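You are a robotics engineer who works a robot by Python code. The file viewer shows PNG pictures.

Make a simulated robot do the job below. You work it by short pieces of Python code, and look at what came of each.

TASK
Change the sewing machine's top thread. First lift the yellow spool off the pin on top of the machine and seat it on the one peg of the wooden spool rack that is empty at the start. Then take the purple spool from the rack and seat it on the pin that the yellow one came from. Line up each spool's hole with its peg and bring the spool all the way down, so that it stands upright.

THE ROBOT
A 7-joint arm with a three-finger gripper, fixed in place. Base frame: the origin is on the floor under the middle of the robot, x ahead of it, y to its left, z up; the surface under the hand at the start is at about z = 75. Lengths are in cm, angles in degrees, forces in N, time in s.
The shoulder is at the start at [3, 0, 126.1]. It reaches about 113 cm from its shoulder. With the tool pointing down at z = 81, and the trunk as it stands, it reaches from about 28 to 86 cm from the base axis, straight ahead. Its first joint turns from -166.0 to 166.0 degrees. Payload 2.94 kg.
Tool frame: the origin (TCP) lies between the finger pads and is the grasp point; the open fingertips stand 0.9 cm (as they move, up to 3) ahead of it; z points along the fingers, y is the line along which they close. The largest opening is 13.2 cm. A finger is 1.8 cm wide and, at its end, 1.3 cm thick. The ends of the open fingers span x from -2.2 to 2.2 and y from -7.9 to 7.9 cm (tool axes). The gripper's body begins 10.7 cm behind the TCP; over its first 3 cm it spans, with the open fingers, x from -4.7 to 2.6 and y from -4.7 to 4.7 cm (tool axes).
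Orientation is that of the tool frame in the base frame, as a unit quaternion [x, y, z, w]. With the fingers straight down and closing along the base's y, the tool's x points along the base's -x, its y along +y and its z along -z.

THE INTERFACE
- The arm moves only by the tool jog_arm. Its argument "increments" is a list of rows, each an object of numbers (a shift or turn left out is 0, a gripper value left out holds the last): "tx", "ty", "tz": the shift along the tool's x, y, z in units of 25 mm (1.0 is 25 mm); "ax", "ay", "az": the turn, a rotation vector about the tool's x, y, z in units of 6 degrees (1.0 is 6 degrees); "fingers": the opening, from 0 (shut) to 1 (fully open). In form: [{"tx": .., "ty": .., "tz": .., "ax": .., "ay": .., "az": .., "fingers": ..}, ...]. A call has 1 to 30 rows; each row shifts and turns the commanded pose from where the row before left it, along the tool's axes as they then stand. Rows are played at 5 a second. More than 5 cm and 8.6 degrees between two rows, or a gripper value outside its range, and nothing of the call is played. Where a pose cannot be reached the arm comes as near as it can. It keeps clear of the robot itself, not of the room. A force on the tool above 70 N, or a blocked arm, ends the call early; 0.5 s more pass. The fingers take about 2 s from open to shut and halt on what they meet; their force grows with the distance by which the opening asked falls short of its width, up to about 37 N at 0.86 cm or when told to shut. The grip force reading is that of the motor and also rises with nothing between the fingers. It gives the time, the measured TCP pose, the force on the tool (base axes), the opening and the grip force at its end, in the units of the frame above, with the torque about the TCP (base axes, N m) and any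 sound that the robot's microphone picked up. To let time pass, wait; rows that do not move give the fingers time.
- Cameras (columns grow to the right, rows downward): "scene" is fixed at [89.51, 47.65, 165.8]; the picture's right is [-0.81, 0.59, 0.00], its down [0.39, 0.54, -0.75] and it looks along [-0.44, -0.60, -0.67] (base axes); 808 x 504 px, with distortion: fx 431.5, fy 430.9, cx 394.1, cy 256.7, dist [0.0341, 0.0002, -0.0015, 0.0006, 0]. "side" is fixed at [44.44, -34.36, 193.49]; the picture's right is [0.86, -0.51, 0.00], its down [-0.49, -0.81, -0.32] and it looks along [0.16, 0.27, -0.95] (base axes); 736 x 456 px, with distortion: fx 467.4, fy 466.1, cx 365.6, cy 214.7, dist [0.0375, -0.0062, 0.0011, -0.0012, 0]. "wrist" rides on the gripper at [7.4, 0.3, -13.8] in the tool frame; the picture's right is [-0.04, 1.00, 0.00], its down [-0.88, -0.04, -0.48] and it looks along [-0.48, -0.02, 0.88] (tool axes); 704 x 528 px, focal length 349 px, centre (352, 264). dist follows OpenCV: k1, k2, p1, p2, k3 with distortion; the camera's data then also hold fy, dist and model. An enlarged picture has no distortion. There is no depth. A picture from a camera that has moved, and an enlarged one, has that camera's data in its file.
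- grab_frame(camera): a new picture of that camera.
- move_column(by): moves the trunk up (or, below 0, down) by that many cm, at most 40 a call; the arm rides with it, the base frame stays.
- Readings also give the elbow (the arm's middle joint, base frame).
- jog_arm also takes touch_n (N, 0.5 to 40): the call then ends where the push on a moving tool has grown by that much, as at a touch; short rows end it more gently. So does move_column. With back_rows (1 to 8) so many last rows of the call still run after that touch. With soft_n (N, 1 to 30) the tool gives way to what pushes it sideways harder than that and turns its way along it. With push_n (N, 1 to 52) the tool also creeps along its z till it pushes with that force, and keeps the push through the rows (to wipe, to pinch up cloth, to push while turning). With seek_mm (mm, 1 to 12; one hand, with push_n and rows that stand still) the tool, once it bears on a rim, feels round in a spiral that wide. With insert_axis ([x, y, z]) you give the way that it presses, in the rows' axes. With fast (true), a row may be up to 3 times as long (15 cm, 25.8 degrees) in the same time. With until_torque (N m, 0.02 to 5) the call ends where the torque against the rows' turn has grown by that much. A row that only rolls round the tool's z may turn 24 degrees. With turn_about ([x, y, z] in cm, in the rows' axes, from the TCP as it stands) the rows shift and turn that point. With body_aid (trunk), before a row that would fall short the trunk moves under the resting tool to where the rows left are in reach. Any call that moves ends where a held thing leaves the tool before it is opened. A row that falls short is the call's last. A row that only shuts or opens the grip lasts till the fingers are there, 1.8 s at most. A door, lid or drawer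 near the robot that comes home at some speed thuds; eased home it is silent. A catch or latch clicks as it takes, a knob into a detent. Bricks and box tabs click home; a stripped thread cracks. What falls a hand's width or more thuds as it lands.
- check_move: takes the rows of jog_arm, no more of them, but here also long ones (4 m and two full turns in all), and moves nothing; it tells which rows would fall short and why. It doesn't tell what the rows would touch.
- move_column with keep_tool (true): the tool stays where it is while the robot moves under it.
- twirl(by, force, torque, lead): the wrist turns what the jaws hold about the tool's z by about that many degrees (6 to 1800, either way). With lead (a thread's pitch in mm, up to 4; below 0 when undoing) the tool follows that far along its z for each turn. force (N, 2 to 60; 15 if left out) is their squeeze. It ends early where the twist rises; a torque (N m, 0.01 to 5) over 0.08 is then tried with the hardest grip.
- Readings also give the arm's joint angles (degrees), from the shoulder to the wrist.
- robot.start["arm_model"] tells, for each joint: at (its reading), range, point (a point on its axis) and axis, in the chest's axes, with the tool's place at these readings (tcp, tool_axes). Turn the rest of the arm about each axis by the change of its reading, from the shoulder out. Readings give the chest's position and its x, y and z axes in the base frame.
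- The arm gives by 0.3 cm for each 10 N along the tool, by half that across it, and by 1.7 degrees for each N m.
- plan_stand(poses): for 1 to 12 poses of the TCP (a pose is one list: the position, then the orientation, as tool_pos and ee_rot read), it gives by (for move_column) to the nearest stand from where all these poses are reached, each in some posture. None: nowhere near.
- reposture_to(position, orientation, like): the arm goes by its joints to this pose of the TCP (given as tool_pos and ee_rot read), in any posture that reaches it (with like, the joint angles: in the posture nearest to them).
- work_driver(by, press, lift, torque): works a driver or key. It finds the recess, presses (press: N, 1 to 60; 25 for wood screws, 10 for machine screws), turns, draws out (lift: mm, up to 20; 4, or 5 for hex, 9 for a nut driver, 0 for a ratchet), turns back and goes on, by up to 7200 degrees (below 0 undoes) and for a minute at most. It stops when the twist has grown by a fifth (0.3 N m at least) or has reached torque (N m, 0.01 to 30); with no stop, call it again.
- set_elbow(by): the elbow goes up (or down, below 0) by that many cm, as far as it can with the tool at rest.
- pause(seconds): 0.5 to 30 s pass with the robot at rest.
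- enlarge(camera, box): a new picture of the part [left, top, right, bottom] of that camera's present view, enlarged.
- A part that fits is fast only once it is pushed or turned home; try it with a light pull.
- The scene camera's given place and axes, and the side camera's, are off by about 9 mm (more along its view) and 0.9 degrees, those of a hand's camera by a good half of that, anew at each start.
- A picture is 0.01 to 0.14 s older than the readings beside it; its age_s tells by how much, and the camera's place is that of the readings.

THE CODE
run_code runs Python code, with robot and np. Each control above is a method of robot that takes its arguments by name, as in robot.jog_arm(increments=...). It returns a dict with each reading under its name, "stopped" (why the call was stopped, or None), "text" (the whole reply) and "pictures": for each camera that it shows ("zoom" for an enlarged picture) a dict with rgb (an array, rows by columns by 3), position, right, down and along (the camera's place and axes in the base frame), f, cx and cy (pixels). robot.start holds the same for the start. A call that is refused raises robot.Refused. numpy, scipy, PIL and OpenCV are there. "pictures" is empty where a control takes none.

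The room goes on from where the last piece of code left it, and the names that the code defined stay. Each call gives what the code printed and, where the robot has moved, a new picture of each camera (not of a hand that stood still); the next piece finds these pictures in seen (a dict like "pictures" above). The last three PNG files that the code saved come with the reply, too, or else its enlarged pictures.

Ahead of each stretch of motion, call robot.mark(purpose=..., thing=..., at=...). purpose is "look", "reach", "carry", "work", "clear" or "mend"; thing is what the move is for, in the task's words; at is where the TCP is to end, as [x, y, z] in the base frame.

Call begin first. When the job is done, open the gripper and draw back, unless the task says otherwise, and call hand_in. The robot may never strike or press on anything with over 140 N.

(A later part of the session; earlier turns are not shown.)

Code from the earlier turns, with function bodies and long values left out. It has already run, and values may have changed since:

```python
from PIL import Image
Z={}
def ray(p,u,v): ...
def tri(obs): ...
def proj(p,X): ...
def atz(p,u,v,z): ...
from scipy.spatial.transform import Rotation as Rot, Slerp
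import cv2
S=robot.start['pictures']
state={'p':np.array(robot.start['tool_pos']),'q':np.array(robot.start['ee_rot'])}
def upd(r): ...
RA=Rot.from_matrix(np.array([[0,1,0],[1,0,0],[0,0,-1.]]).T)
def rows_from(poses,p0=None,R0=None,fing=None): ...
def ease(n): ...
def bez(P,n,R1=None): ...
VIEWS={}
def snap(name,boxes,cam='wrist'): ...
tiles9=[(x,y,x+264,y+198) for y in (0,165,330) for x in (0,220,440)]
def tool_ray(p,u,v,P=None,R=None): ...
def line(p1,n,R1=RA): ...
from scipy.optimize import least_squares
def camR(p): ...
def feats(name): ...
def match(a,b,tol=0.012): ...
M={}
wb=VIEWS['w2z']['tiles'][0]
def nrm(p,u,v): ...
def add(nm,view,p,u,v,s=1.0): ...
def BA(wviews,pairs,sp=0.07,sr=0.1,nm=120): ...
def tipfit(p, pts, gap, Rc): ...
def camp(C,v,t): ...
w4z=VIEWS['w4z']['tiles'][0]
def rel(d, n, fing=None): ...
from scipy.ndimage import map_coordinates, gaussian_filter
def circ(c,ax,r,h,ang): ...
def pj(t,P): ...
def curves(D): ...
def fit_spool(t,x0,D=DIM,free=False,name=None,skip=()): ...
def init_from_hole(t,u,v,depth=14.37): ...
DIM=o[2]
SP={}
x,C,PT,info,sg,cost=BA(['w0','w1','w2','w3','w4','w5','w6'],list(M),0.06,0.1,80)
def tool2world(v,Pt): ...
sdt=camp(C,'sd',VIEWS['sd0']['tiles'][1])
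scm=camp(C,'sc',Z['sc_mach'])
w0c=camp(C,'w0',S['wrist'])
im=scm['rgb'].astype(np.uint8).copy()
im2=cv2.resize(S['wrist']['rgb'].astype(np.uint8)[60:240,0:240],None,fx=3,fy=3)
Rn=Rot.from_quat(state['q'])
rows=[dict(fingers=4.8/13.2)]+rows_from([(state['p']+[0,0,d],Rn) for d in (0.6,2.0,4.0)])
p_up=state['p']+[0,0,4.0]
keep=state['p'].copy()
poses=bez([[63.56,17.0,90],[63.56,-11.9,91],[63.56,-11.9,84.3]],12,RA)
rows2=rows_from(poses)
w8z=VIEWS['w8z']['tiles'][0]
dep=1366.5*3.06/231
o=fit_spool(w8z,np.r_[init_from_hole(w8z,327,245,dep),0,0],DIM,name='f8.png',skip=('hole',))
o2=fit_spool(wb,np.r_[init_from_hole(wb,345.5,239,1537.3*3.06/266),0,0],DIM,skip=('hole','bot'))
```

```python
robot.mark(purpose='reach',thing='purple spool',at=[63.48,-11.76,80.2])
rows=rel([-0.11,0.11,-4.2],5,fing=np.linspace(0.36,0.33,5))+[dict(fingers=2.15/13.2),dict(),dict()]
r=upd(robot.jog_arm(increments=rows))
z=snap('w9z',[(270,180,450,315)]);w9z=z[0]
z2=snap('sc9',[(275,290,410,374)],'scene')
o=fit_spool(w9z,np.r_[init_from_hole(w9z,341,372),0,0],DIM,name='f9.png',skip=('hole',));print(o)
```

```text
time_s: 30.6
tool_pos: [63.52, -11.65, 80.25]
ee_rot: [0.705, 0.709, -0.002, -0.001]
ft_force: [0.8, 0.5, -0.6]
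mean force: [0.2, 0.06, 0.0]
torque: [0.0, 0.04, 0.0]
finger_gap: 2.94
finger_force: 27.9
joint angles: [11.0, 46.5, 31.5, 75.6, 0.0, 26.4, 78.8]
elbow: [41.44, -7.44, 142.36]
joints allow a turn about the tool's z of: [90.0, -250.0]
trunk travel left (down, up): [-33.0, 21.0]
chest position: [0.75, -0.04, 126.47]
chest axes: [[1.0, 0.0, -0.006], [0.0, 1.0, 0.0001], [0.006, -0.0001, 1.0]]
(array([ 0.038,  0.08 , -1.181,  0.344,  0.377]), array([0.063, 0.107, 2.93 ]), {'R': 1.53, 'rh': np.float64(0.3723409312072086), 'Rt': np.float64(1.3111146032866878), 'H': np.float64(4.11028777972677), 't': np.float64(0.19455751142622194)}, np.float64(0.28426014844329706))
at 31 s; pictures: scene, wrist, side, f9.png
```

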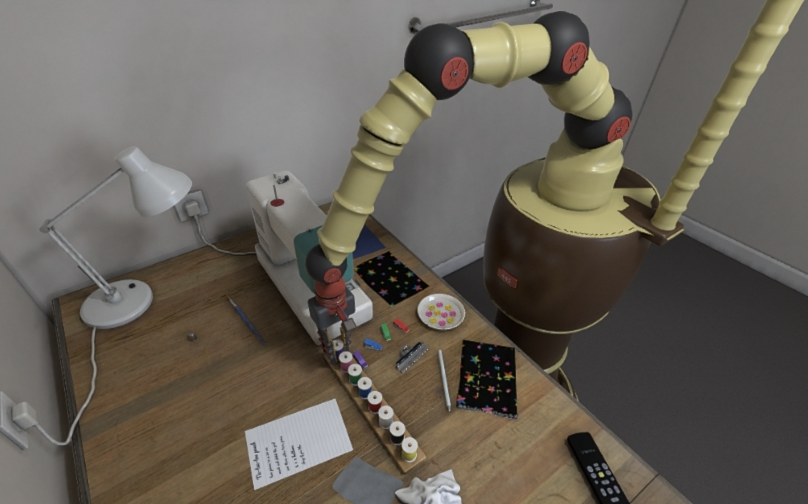

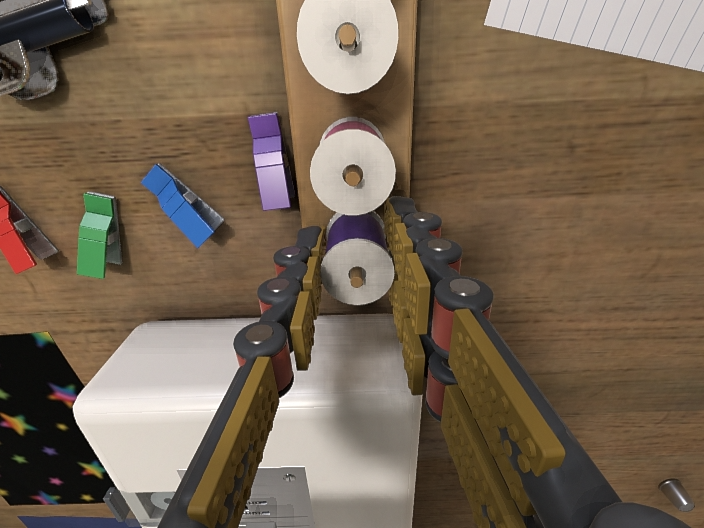

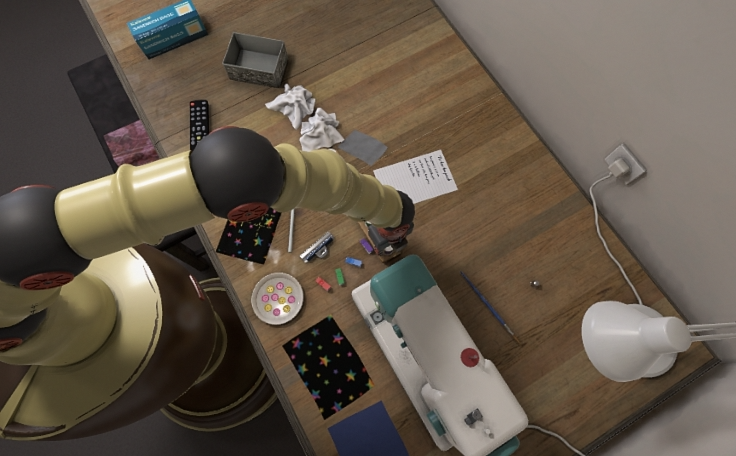

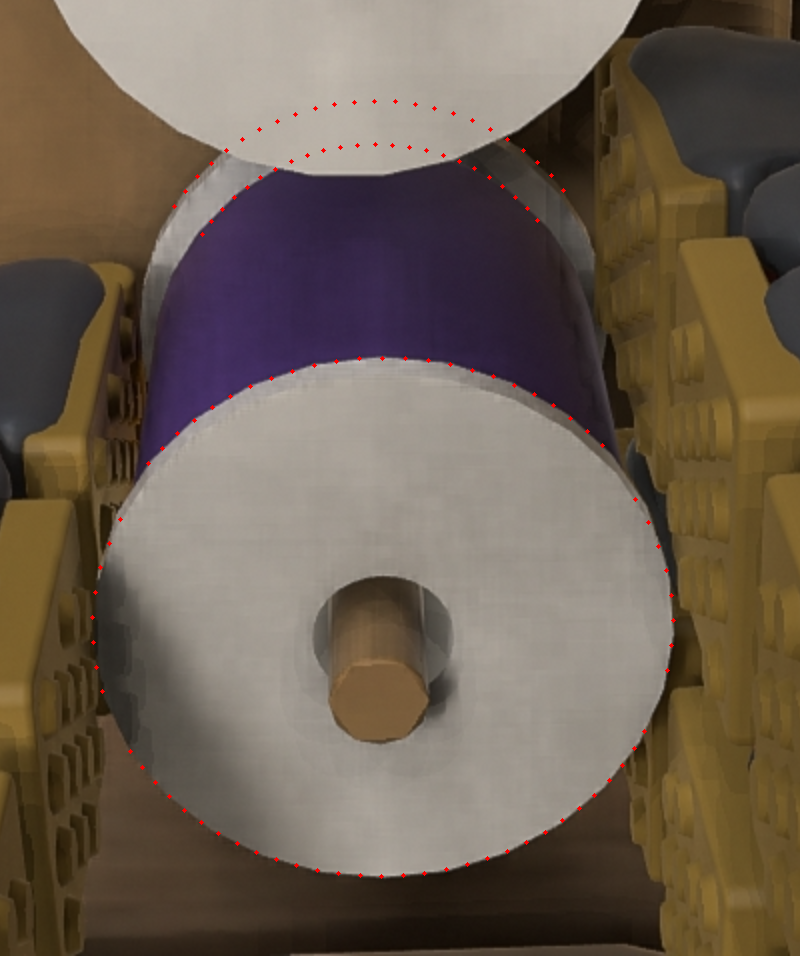

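```python
robot.mark(purpose='carry',thing='purple spool',at=[61.5,-42.03,113.1])
p0=state['p'].copy();Rn=Rot.from_quat(state['q'])
lift=[(p0+[0,0,d],Rn) for d in (0.4,1.3,2.7,4.4,6.5,9.2,12.5,16.2)]
# curved part, at even speed and slowing at the end
P=[lift[-1][0],np.array([63.4,-11.7,118.]),np.array([62.5,-20,118.]),np.array([61.5,-42.03,121.]),np.array([61.5,-42.03,113.1])]
from math import comb
ts=np.linspace(0,1,400);Cv=sum(np.outer(comb(4,i)*ts**i*(1-ts)**(4-i),P[i]) for i in range(5))
L=np.r_[0,np.cumsum(np.linalg.norm(np.diff(Cv,axis=0),axis=1))]
v=np.r_[np.ones(10),0.85,0.65,0.45,0.3,0.15];s=np.cumsum(v)/v.sum()
sl=Slerp([0,1],Rot.concatenate([Rn,RA]))
poses=lift+[(np.array([np.interp(a*L[-1],L,Cv[:,k]) for k in range(3)]),sl(min(a,1))) for a in s]
print(np.array([p for p,_ in poses]).round(1))
rows=rows_from(poses);ck=robot.check_move(increments=rows)['text'];print(ck)
assert 'every row' in ck
r=upd(robot.jog_arm(increments=rows))
snap('w10',tiles9[:6]);
z=snap('w10z',[(270,170,450,305)]);w10z=z[0]
z2=snap('sc10',[(210,130,345,214)],'scene')
```

```text
[[ 63.5 -11.6  80.6]
 [ 63.5 -11.6  81.6]
 [ 63.5 -11.6  83. ]
 [ 63.5 -11.6  84.6]
 [ 63.5 -11.6  86.8]
 [ 63.5 -11.6  89.4]
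 [ 63.5 -11.6  92.8]
 [ 63.5 -11.6  96.4]
 [ 63.5 -11.8 100.2]
 [ 63.4 -12.2 104. ]
 [ 63.3 -13.1 107.6]
 [ 63.2 -14.8 111. ]
 [ 63.  -17.3 113.8]
 [ 62.7 -20.4 115.8]
 [ 62.5 -24.  117. ]
 [ 62.3 -27.7 117.7]
 [ 62.  -31.4 118. ]
 [ 61.8 -35.2 117.7]
 [ 61.7 -38.3 117. ]
 [ 61.6 -40.5 116. ]
 [ 61.5 -41.6 114.7]
 [ 61.5 -42.  113.7]
 [ 61.5 -42.  113.1]]
every row is in reach
time_s: 36.2
tool_pos: [61.31, -42.12, 113.06]
ee_rot: [0.709, 0.705, 0.002, 0.0]
ft_force: [0.4, 0.2, 0.2]
torque: [0.0, -0.02, 0.03]
finger_gap: 2.94
finger_force: 27.0
joint angles: [36.0, 34.8, 15.9, 67.1, 0.3, 61.9, 54.1]
elbow: [29.61, -19.34, 156.14]
joints allow a turn about the tool's z of: [110.0, -220.0]
trunk travel left (down, up): [-33.0, 21.0]
chest position: [0.59, -0.28, 126.63]
chest axes: [[1.0, 0.0, -0.0051], [0.0, 1.0, 0.0024], [0.0051, -0.0024, 1.0]]
at 36 s; pictures: scene, wrist, side, 128_zoom.png, 129_zoom.png, 130_zoom.png
```

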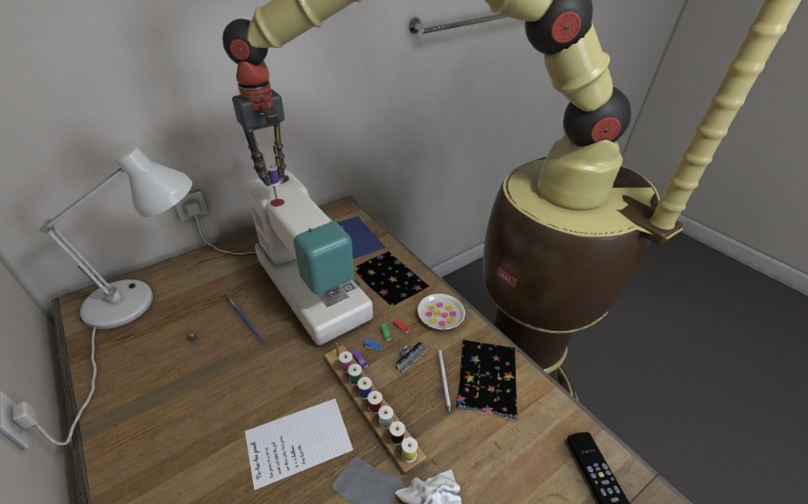

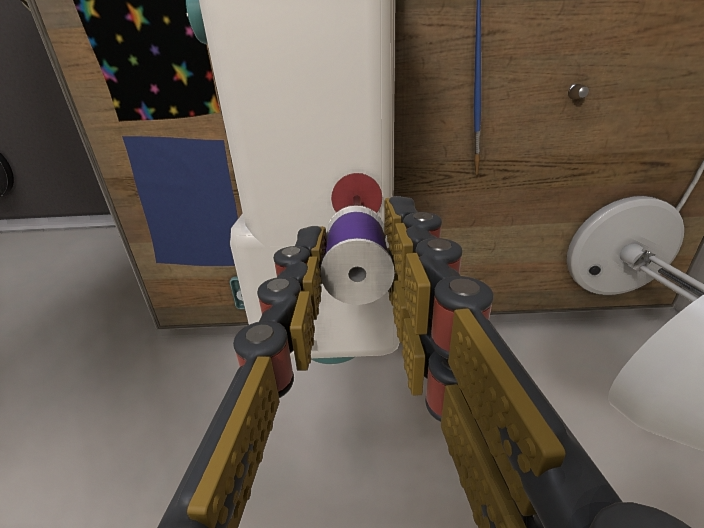

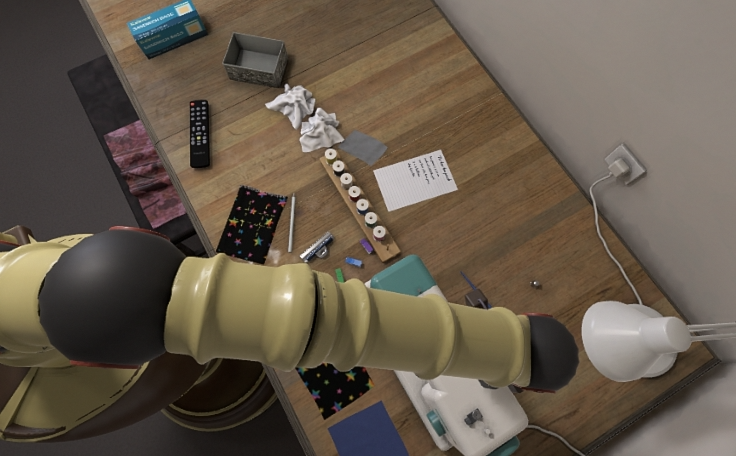

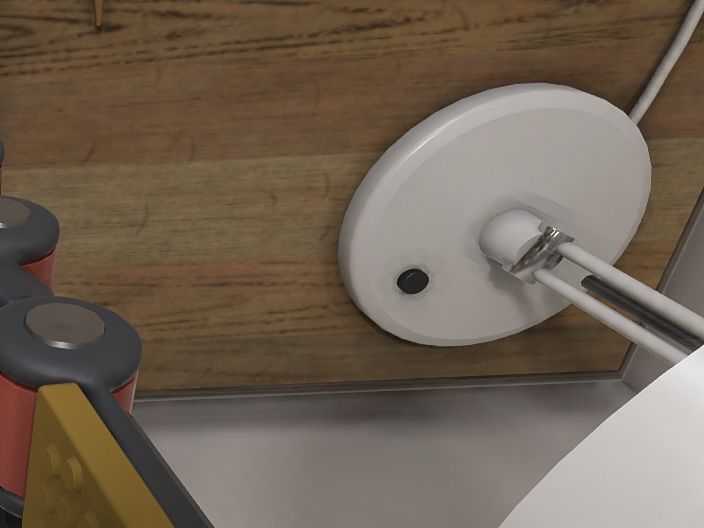

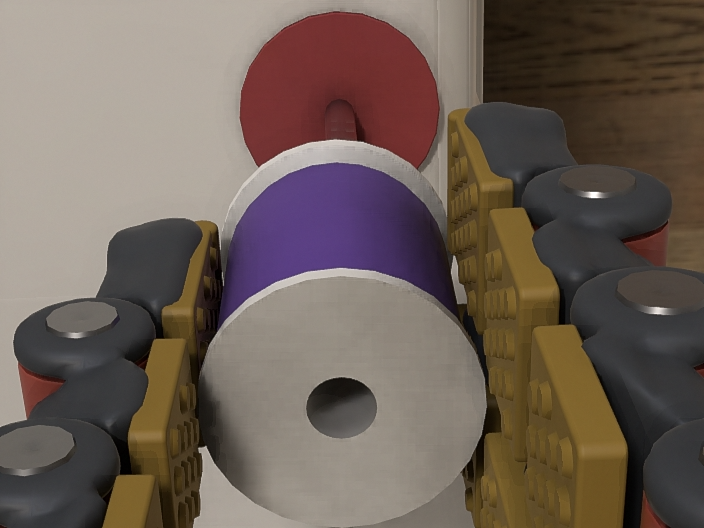

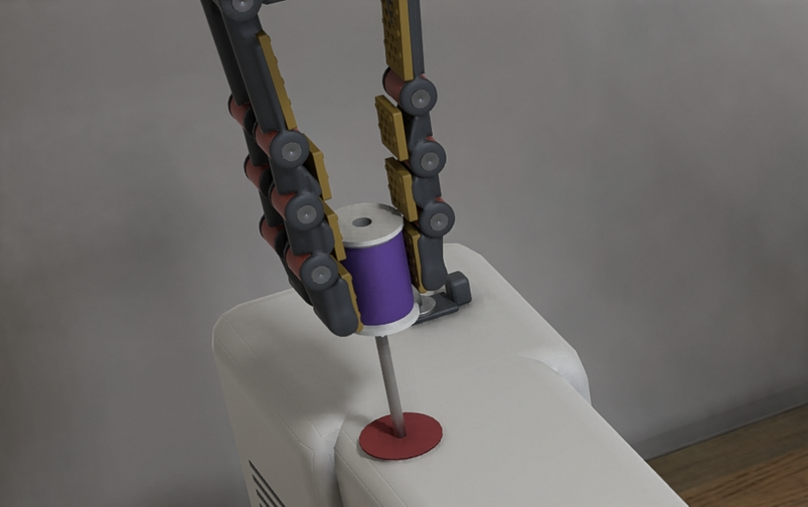

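```python
o=fit_spool(w10z,np.r_[init_from_hole(w10z,341.5,408),0.3,0.3],DIM,name='f10.png');print(o[0],o[1],o[3]);SP['w10']=o
sc10=VIEWS['sc10']['tiles'][0]
add('hole10','w10',w10z,341.5,407.5);add('hole10','sc',sc10,361.5,222)
add('pinb','w10',w10z,340,112,2)
for a,b in (('w0','w10'),('w3','w10'),('w1','w10')):
    M[a,b]=match(a,b);print(a,b,len(M[a,b]))
x,C,PT,info,sg,cost=BA(['w0','w1','w2','w3','w4','w5','w6','w10'],list(M),0.06,0.1,80)
print(cost);print(x.reshape(-1,6)[[0,-1]]);print({k:round(float(v),2) for k,v in info.items() if 'w10' in k or k in('pin','pinb','hole10')})
for k in ('hole4','hole10','pin','pinb','ytop'): print(k,PT[k])
for v in ('w4','w10'):
    a,b=tool2world(v,SP[v][0][:3]),tool2world(v,SP[v][1]);print(v,'top',a,'bottom',b,'tilt',np.degrees((b-a)[:2]/4.2))
# felt disc fitted directly in the tool frame
def fit_felt(t,c0,R,free=False):
    rgb=t['rgb'].astype(float);red=gaussian_filter(rgb[...,0]-rgb[...,1],0.8);xx=np.r_[c0,R]
    ang=np.radians(np.linspace(-115,115,60));ax=np.array([0,0,1.])
    for rg in (10,5,3):
        U=pj(t,circ(xx[:3],ax,xx[3],0,ang));N=U-pj(t,xx[None,:3]);N/=np.linalg.norm(N,axis=1)[:,None]
        s=np.arange(-rg,rg+.01,.25);Q=U[:,None]+N[:,None]*s[None,:,None]
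        v=map_coordinates(red,[Q[...,1],Q[...,0]],order=1,mode='nearest');g=v[:,:-4]-v[:,4:]
        E=U+N*s[2:-2][g.argmax(1)][:,None];ok=(g.max(1)>5)&(U[:,1]>4)
        sol=least_squares(lambda y:np.r_[(((pj(t,circ(y[:3],ax,y[3],0,ang))-E)*N).sum(1))[ok],(y[3]-R)*1000],xx,loss='soft_l1');xx=sol.x
    return xx
for Rf in (1.72,1.75):
    print(Rf,'w4',fit_felt(w4z,init_from_hole(w4z,319.5,58,1366.5*2*Rf/179),Rf),'w10',fit_felt(w10z,init_from_hole(w10z,340,112,1366.5*2*Rf/199),Rf))
```

```text
[ 0.03   0.081 -1.168  0.333  0.269] [0.054 0.1   2.942] 0.2592974536445366
w0 w10 213
w3 w10 956
w1 w10 1015
251.30827999209228
[[-0.245  0.031  0.078  0.131  0.345  0.088]
 [-0.005  0.03   0.057  0.035  0.004  0.026]]
{'pin': 0.39, 'pinb': 0.7, 'hole10': 0.02, ('w0', 'w10'): 0.21, ('w3', 'w10'): 0.18, ('w1', 'w10'): 0.18}
hole4 [ 61.704 -42.05  117.069]
hole10 [ 61.406 -42.247 113.828]
pin [ 61.592 -42.031 108.94 ]
pinb [ 61.596 -42.013 104.053]
ytop [ 61.595 -41.989 108.133]
w4 top [ 61.698 -41.917 117.309] bottom [ 61.727 -41.921 113.199] tilt [ 0.389 -0.061]
w10 top [ 61.401 -42.064 114.152] bottom [ 61.421 -42.024 110.042] tilt [0.273 0.544]
1.72 w4 [ 0.021 -0.077 12.345  1.72 ] w10 [-0.065  0.253  9.226  1.72 ]
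1.75 w4 [-0.105 -0.079 12.799  1.75 ] w10 [-0.192  0.256  9.626  1.75 ]
at 36 s; pictures: f10.png
```

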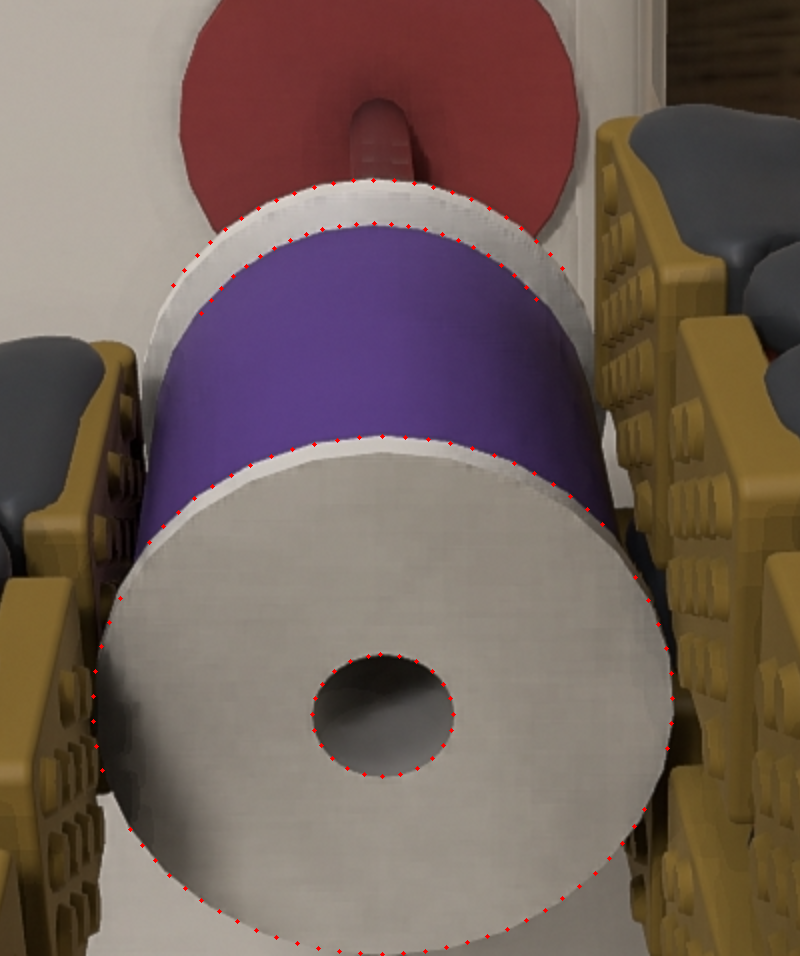

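```python
robot.mark(purpose='carry',thing='purple spool',at=[61.5,-42.07,107.4])
rows=[dict(tx=0.05/2.5,ty=0.18/2.5,tz=0.15/2.5)]
for d in (0.25,0.25,0.3,0.3,0.4,0.5,0.5,0.5,0.5,0.5,0.5,0.35,0.25,0.2,0.15,0.15,0.15,0.15,0.1):
    rows.append(dict(tz=d/2.5))
r=upd(robot.jog_arm(increments=rows,touch_n=5))
z=snap('w11z',[(270,180,450,315)])
z2=snap('sc11',[(210,140,345,224)],'scene')
```

```text
time_s: 40.7
tool_pos: [61.38, -42.17, 107.3]
ee_rot: [0.709, 0.705, 0.002, 0.0]
ft_force: [0.6, -0.2, 1.2]
torque: [0.0, -0.01, -0.02]
finger_gap: 2.94
finger_force: 27.2
joint angles: [35.9, 37.3, 18.2, 67.4, 0.3, 56.7, 54.2]
elbow: [30.55, -20.2, 153.7]
joints allow a turn about the tool's z of: [110.0, -220.0]
trunk travel left (down, up): [-33.0, 21.0]
chest position: [0.6, -0.29, 126.63]
chest axes: [[1.0, 0.0, -0.0052], [0.0, 1.0, 0.0024], [0.0052, -0.0024, 1.0]]
stopped in row 20: the force on the tool changed by as much as was asked; the commanded pose now lies on the row's line, as far along as the tool got
at 41 s; pictures: scene, wrist, side, 133_zoom.png, 134_zoom.png
```

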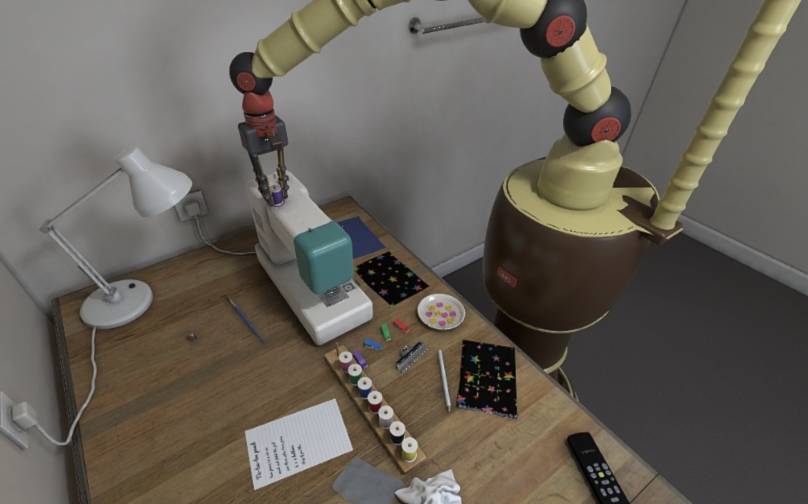

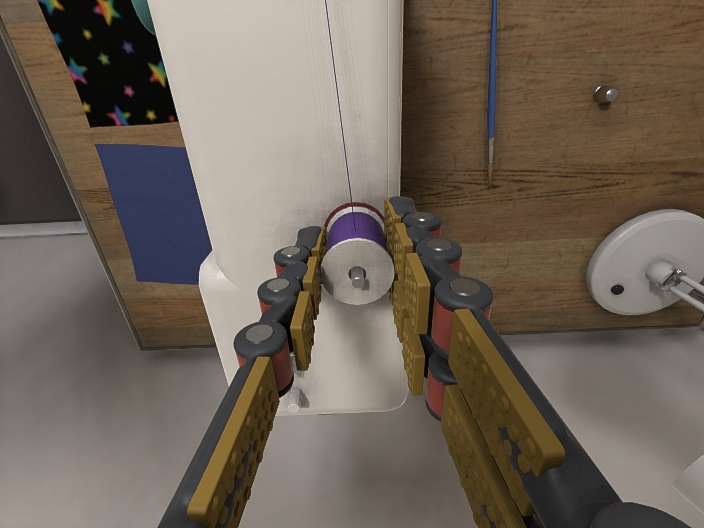

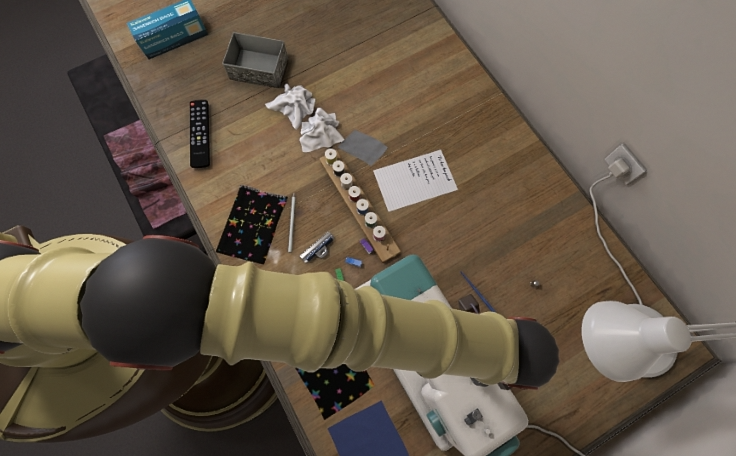

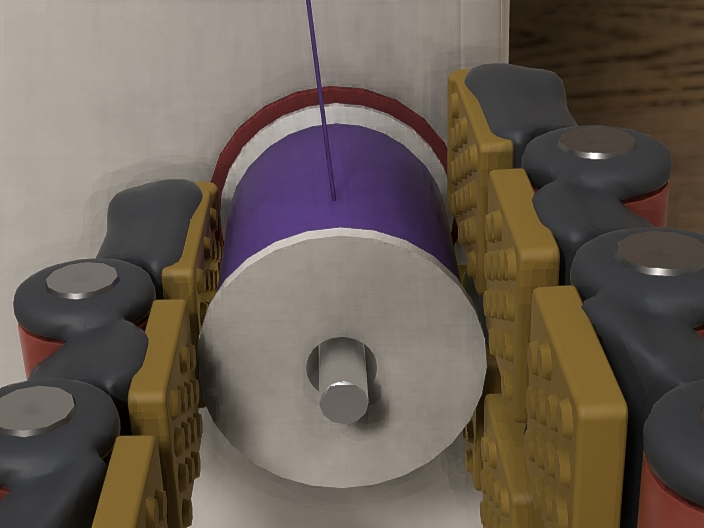

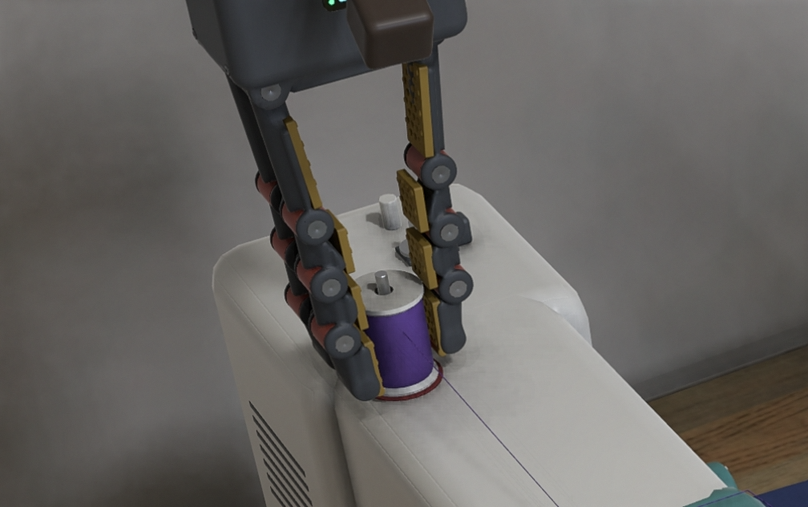

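```python
robot.mark(purpose='clear',thing='purple spool',at=[61.4,-42.1,124])
rows=[dict(fingers=4.8/13.2)]+rel([0,0,16.7],8,fing=np.linspace(0.42,1,8))
r=upd(robot.jog_arm(increments=rows))
a=robot.enlarge(camera='scene',box=[230,160,330,230])['pictures']['zoom']
b=robot.enlarge(camera='scene',box=[300,325,450,480])['pictures']['zoom']
bl=np.vstack([a['rgb'],Z['sc_y']['rgb']]).astype(np.uint8);Image.fromarray(bl).save('end_pin.png')
bl=np.vstack([b['rgb'],Z['sc_rack']['rgb']]).astype(np.uint8);Image.fromarray(bl).save('end_rack.png')
```

```text
time_s: 43.5
tool_pos: [61.5, -42.12, 124.15]
ee_rot: [0.708, 0.706, 0.002, 0.002]
ft_force: [0.2, -0.5, 1.0]
torque: [-0.02, -0.01, 0.0]
finger_gap: 13.15
finger_force: 0.2
joint angles: [36.0, 32.3, 11.1, 62.9, 0.3, 73.2, 54.2]
elbow: [27.69, -17.48, 159.23]
joints allow a turn about the tool's z of: [110.0, -220.0]
trunk travel left (down, up): [-33.0, 21.0]
chest position: [0.56, -0.26, 126.63]
chest axes: [[1.0, 0.0, -0.0049], [0.0, 1.0, 0.0022], [0.0049, -0.0022, 1.0]]
at 44 s; pictures: scene, wrist, side, end_pin.png, end_rack.png
```

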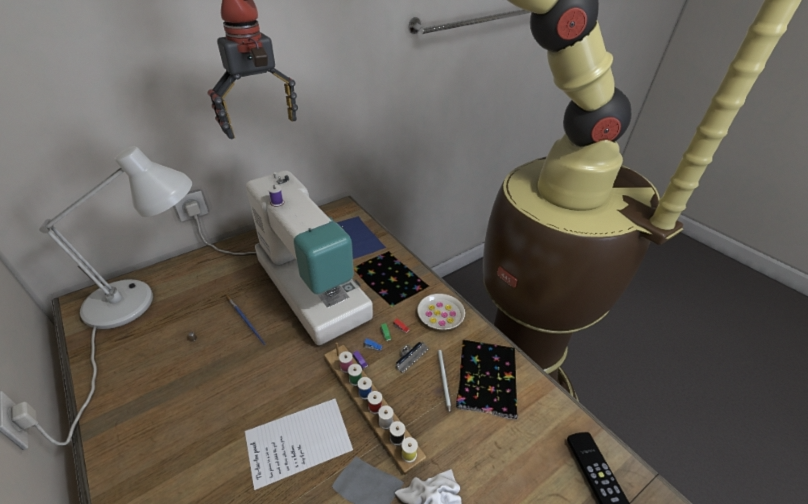

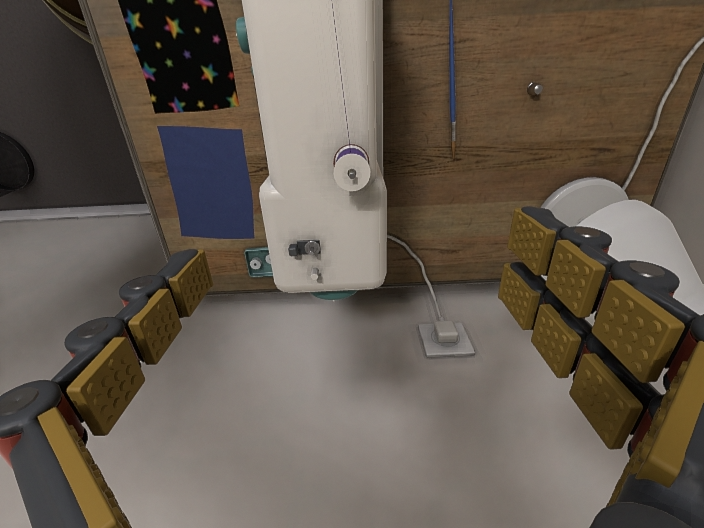

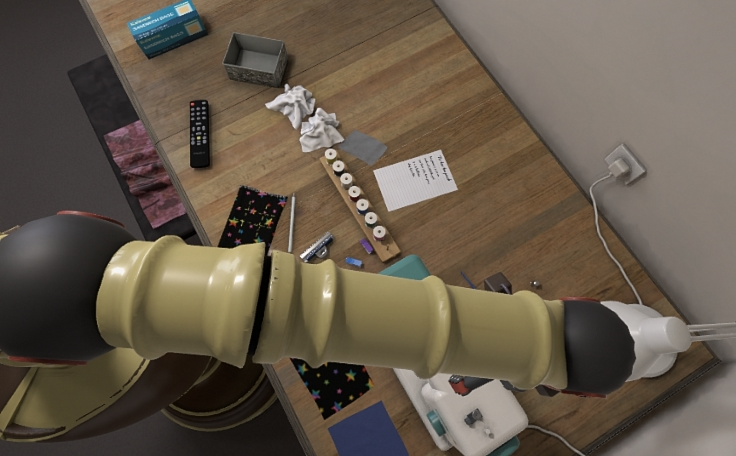

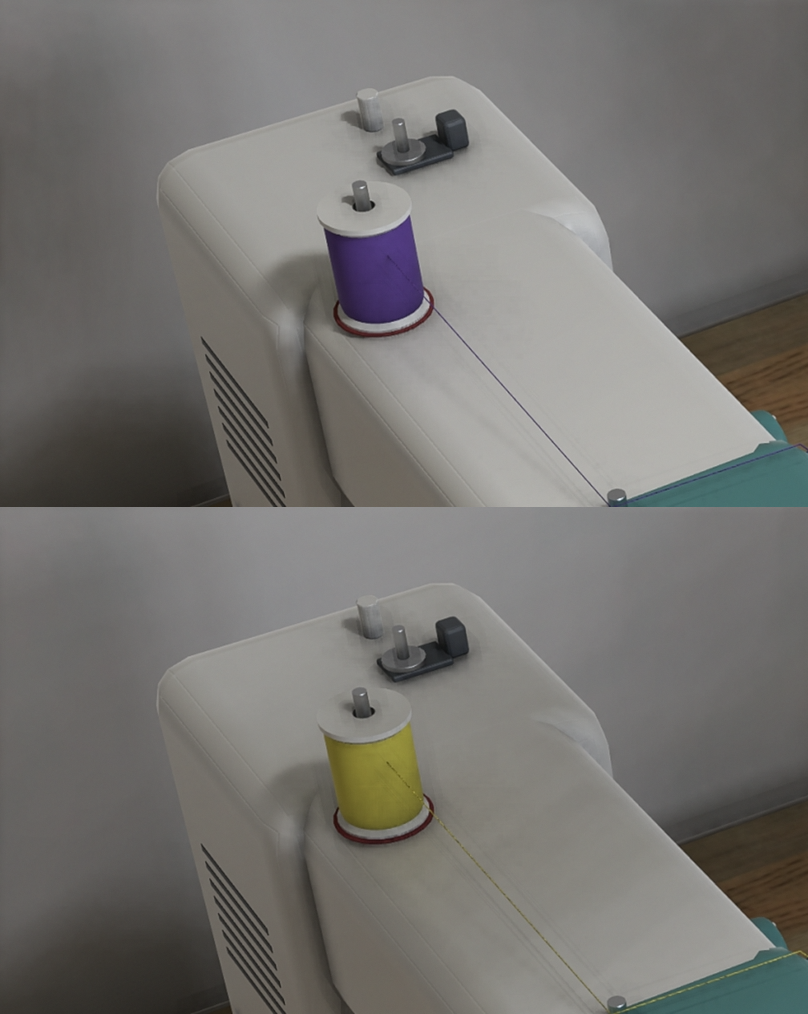

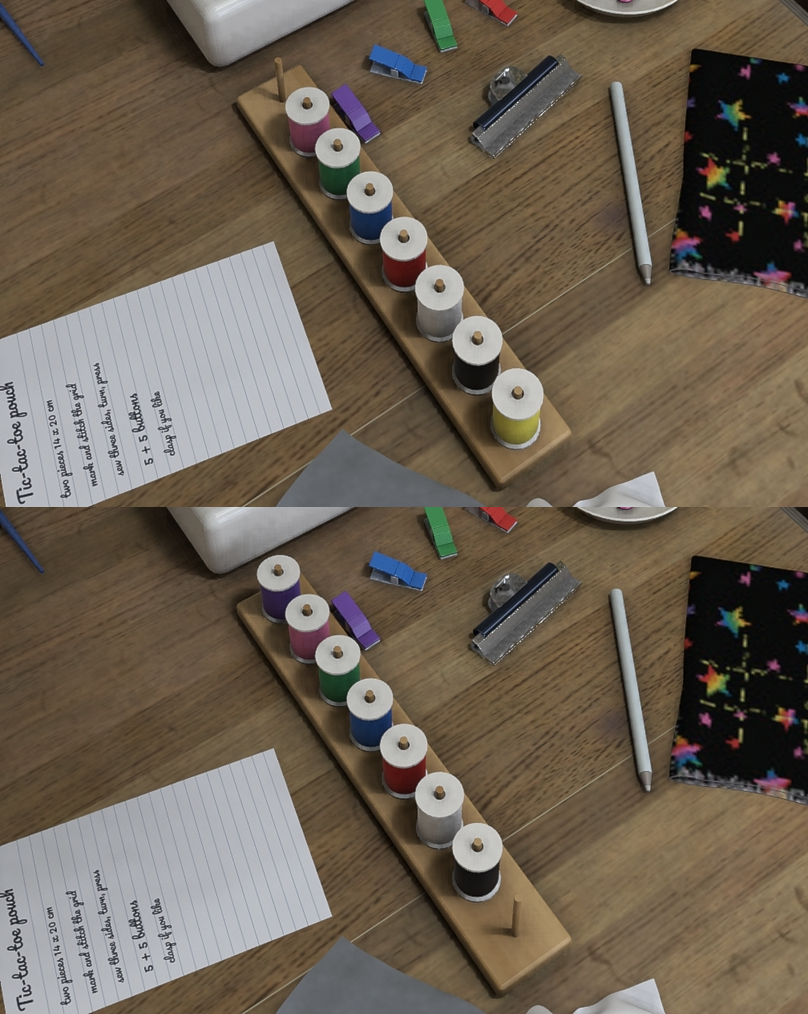

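Request:
hand_in()

```text
Handed in.
```

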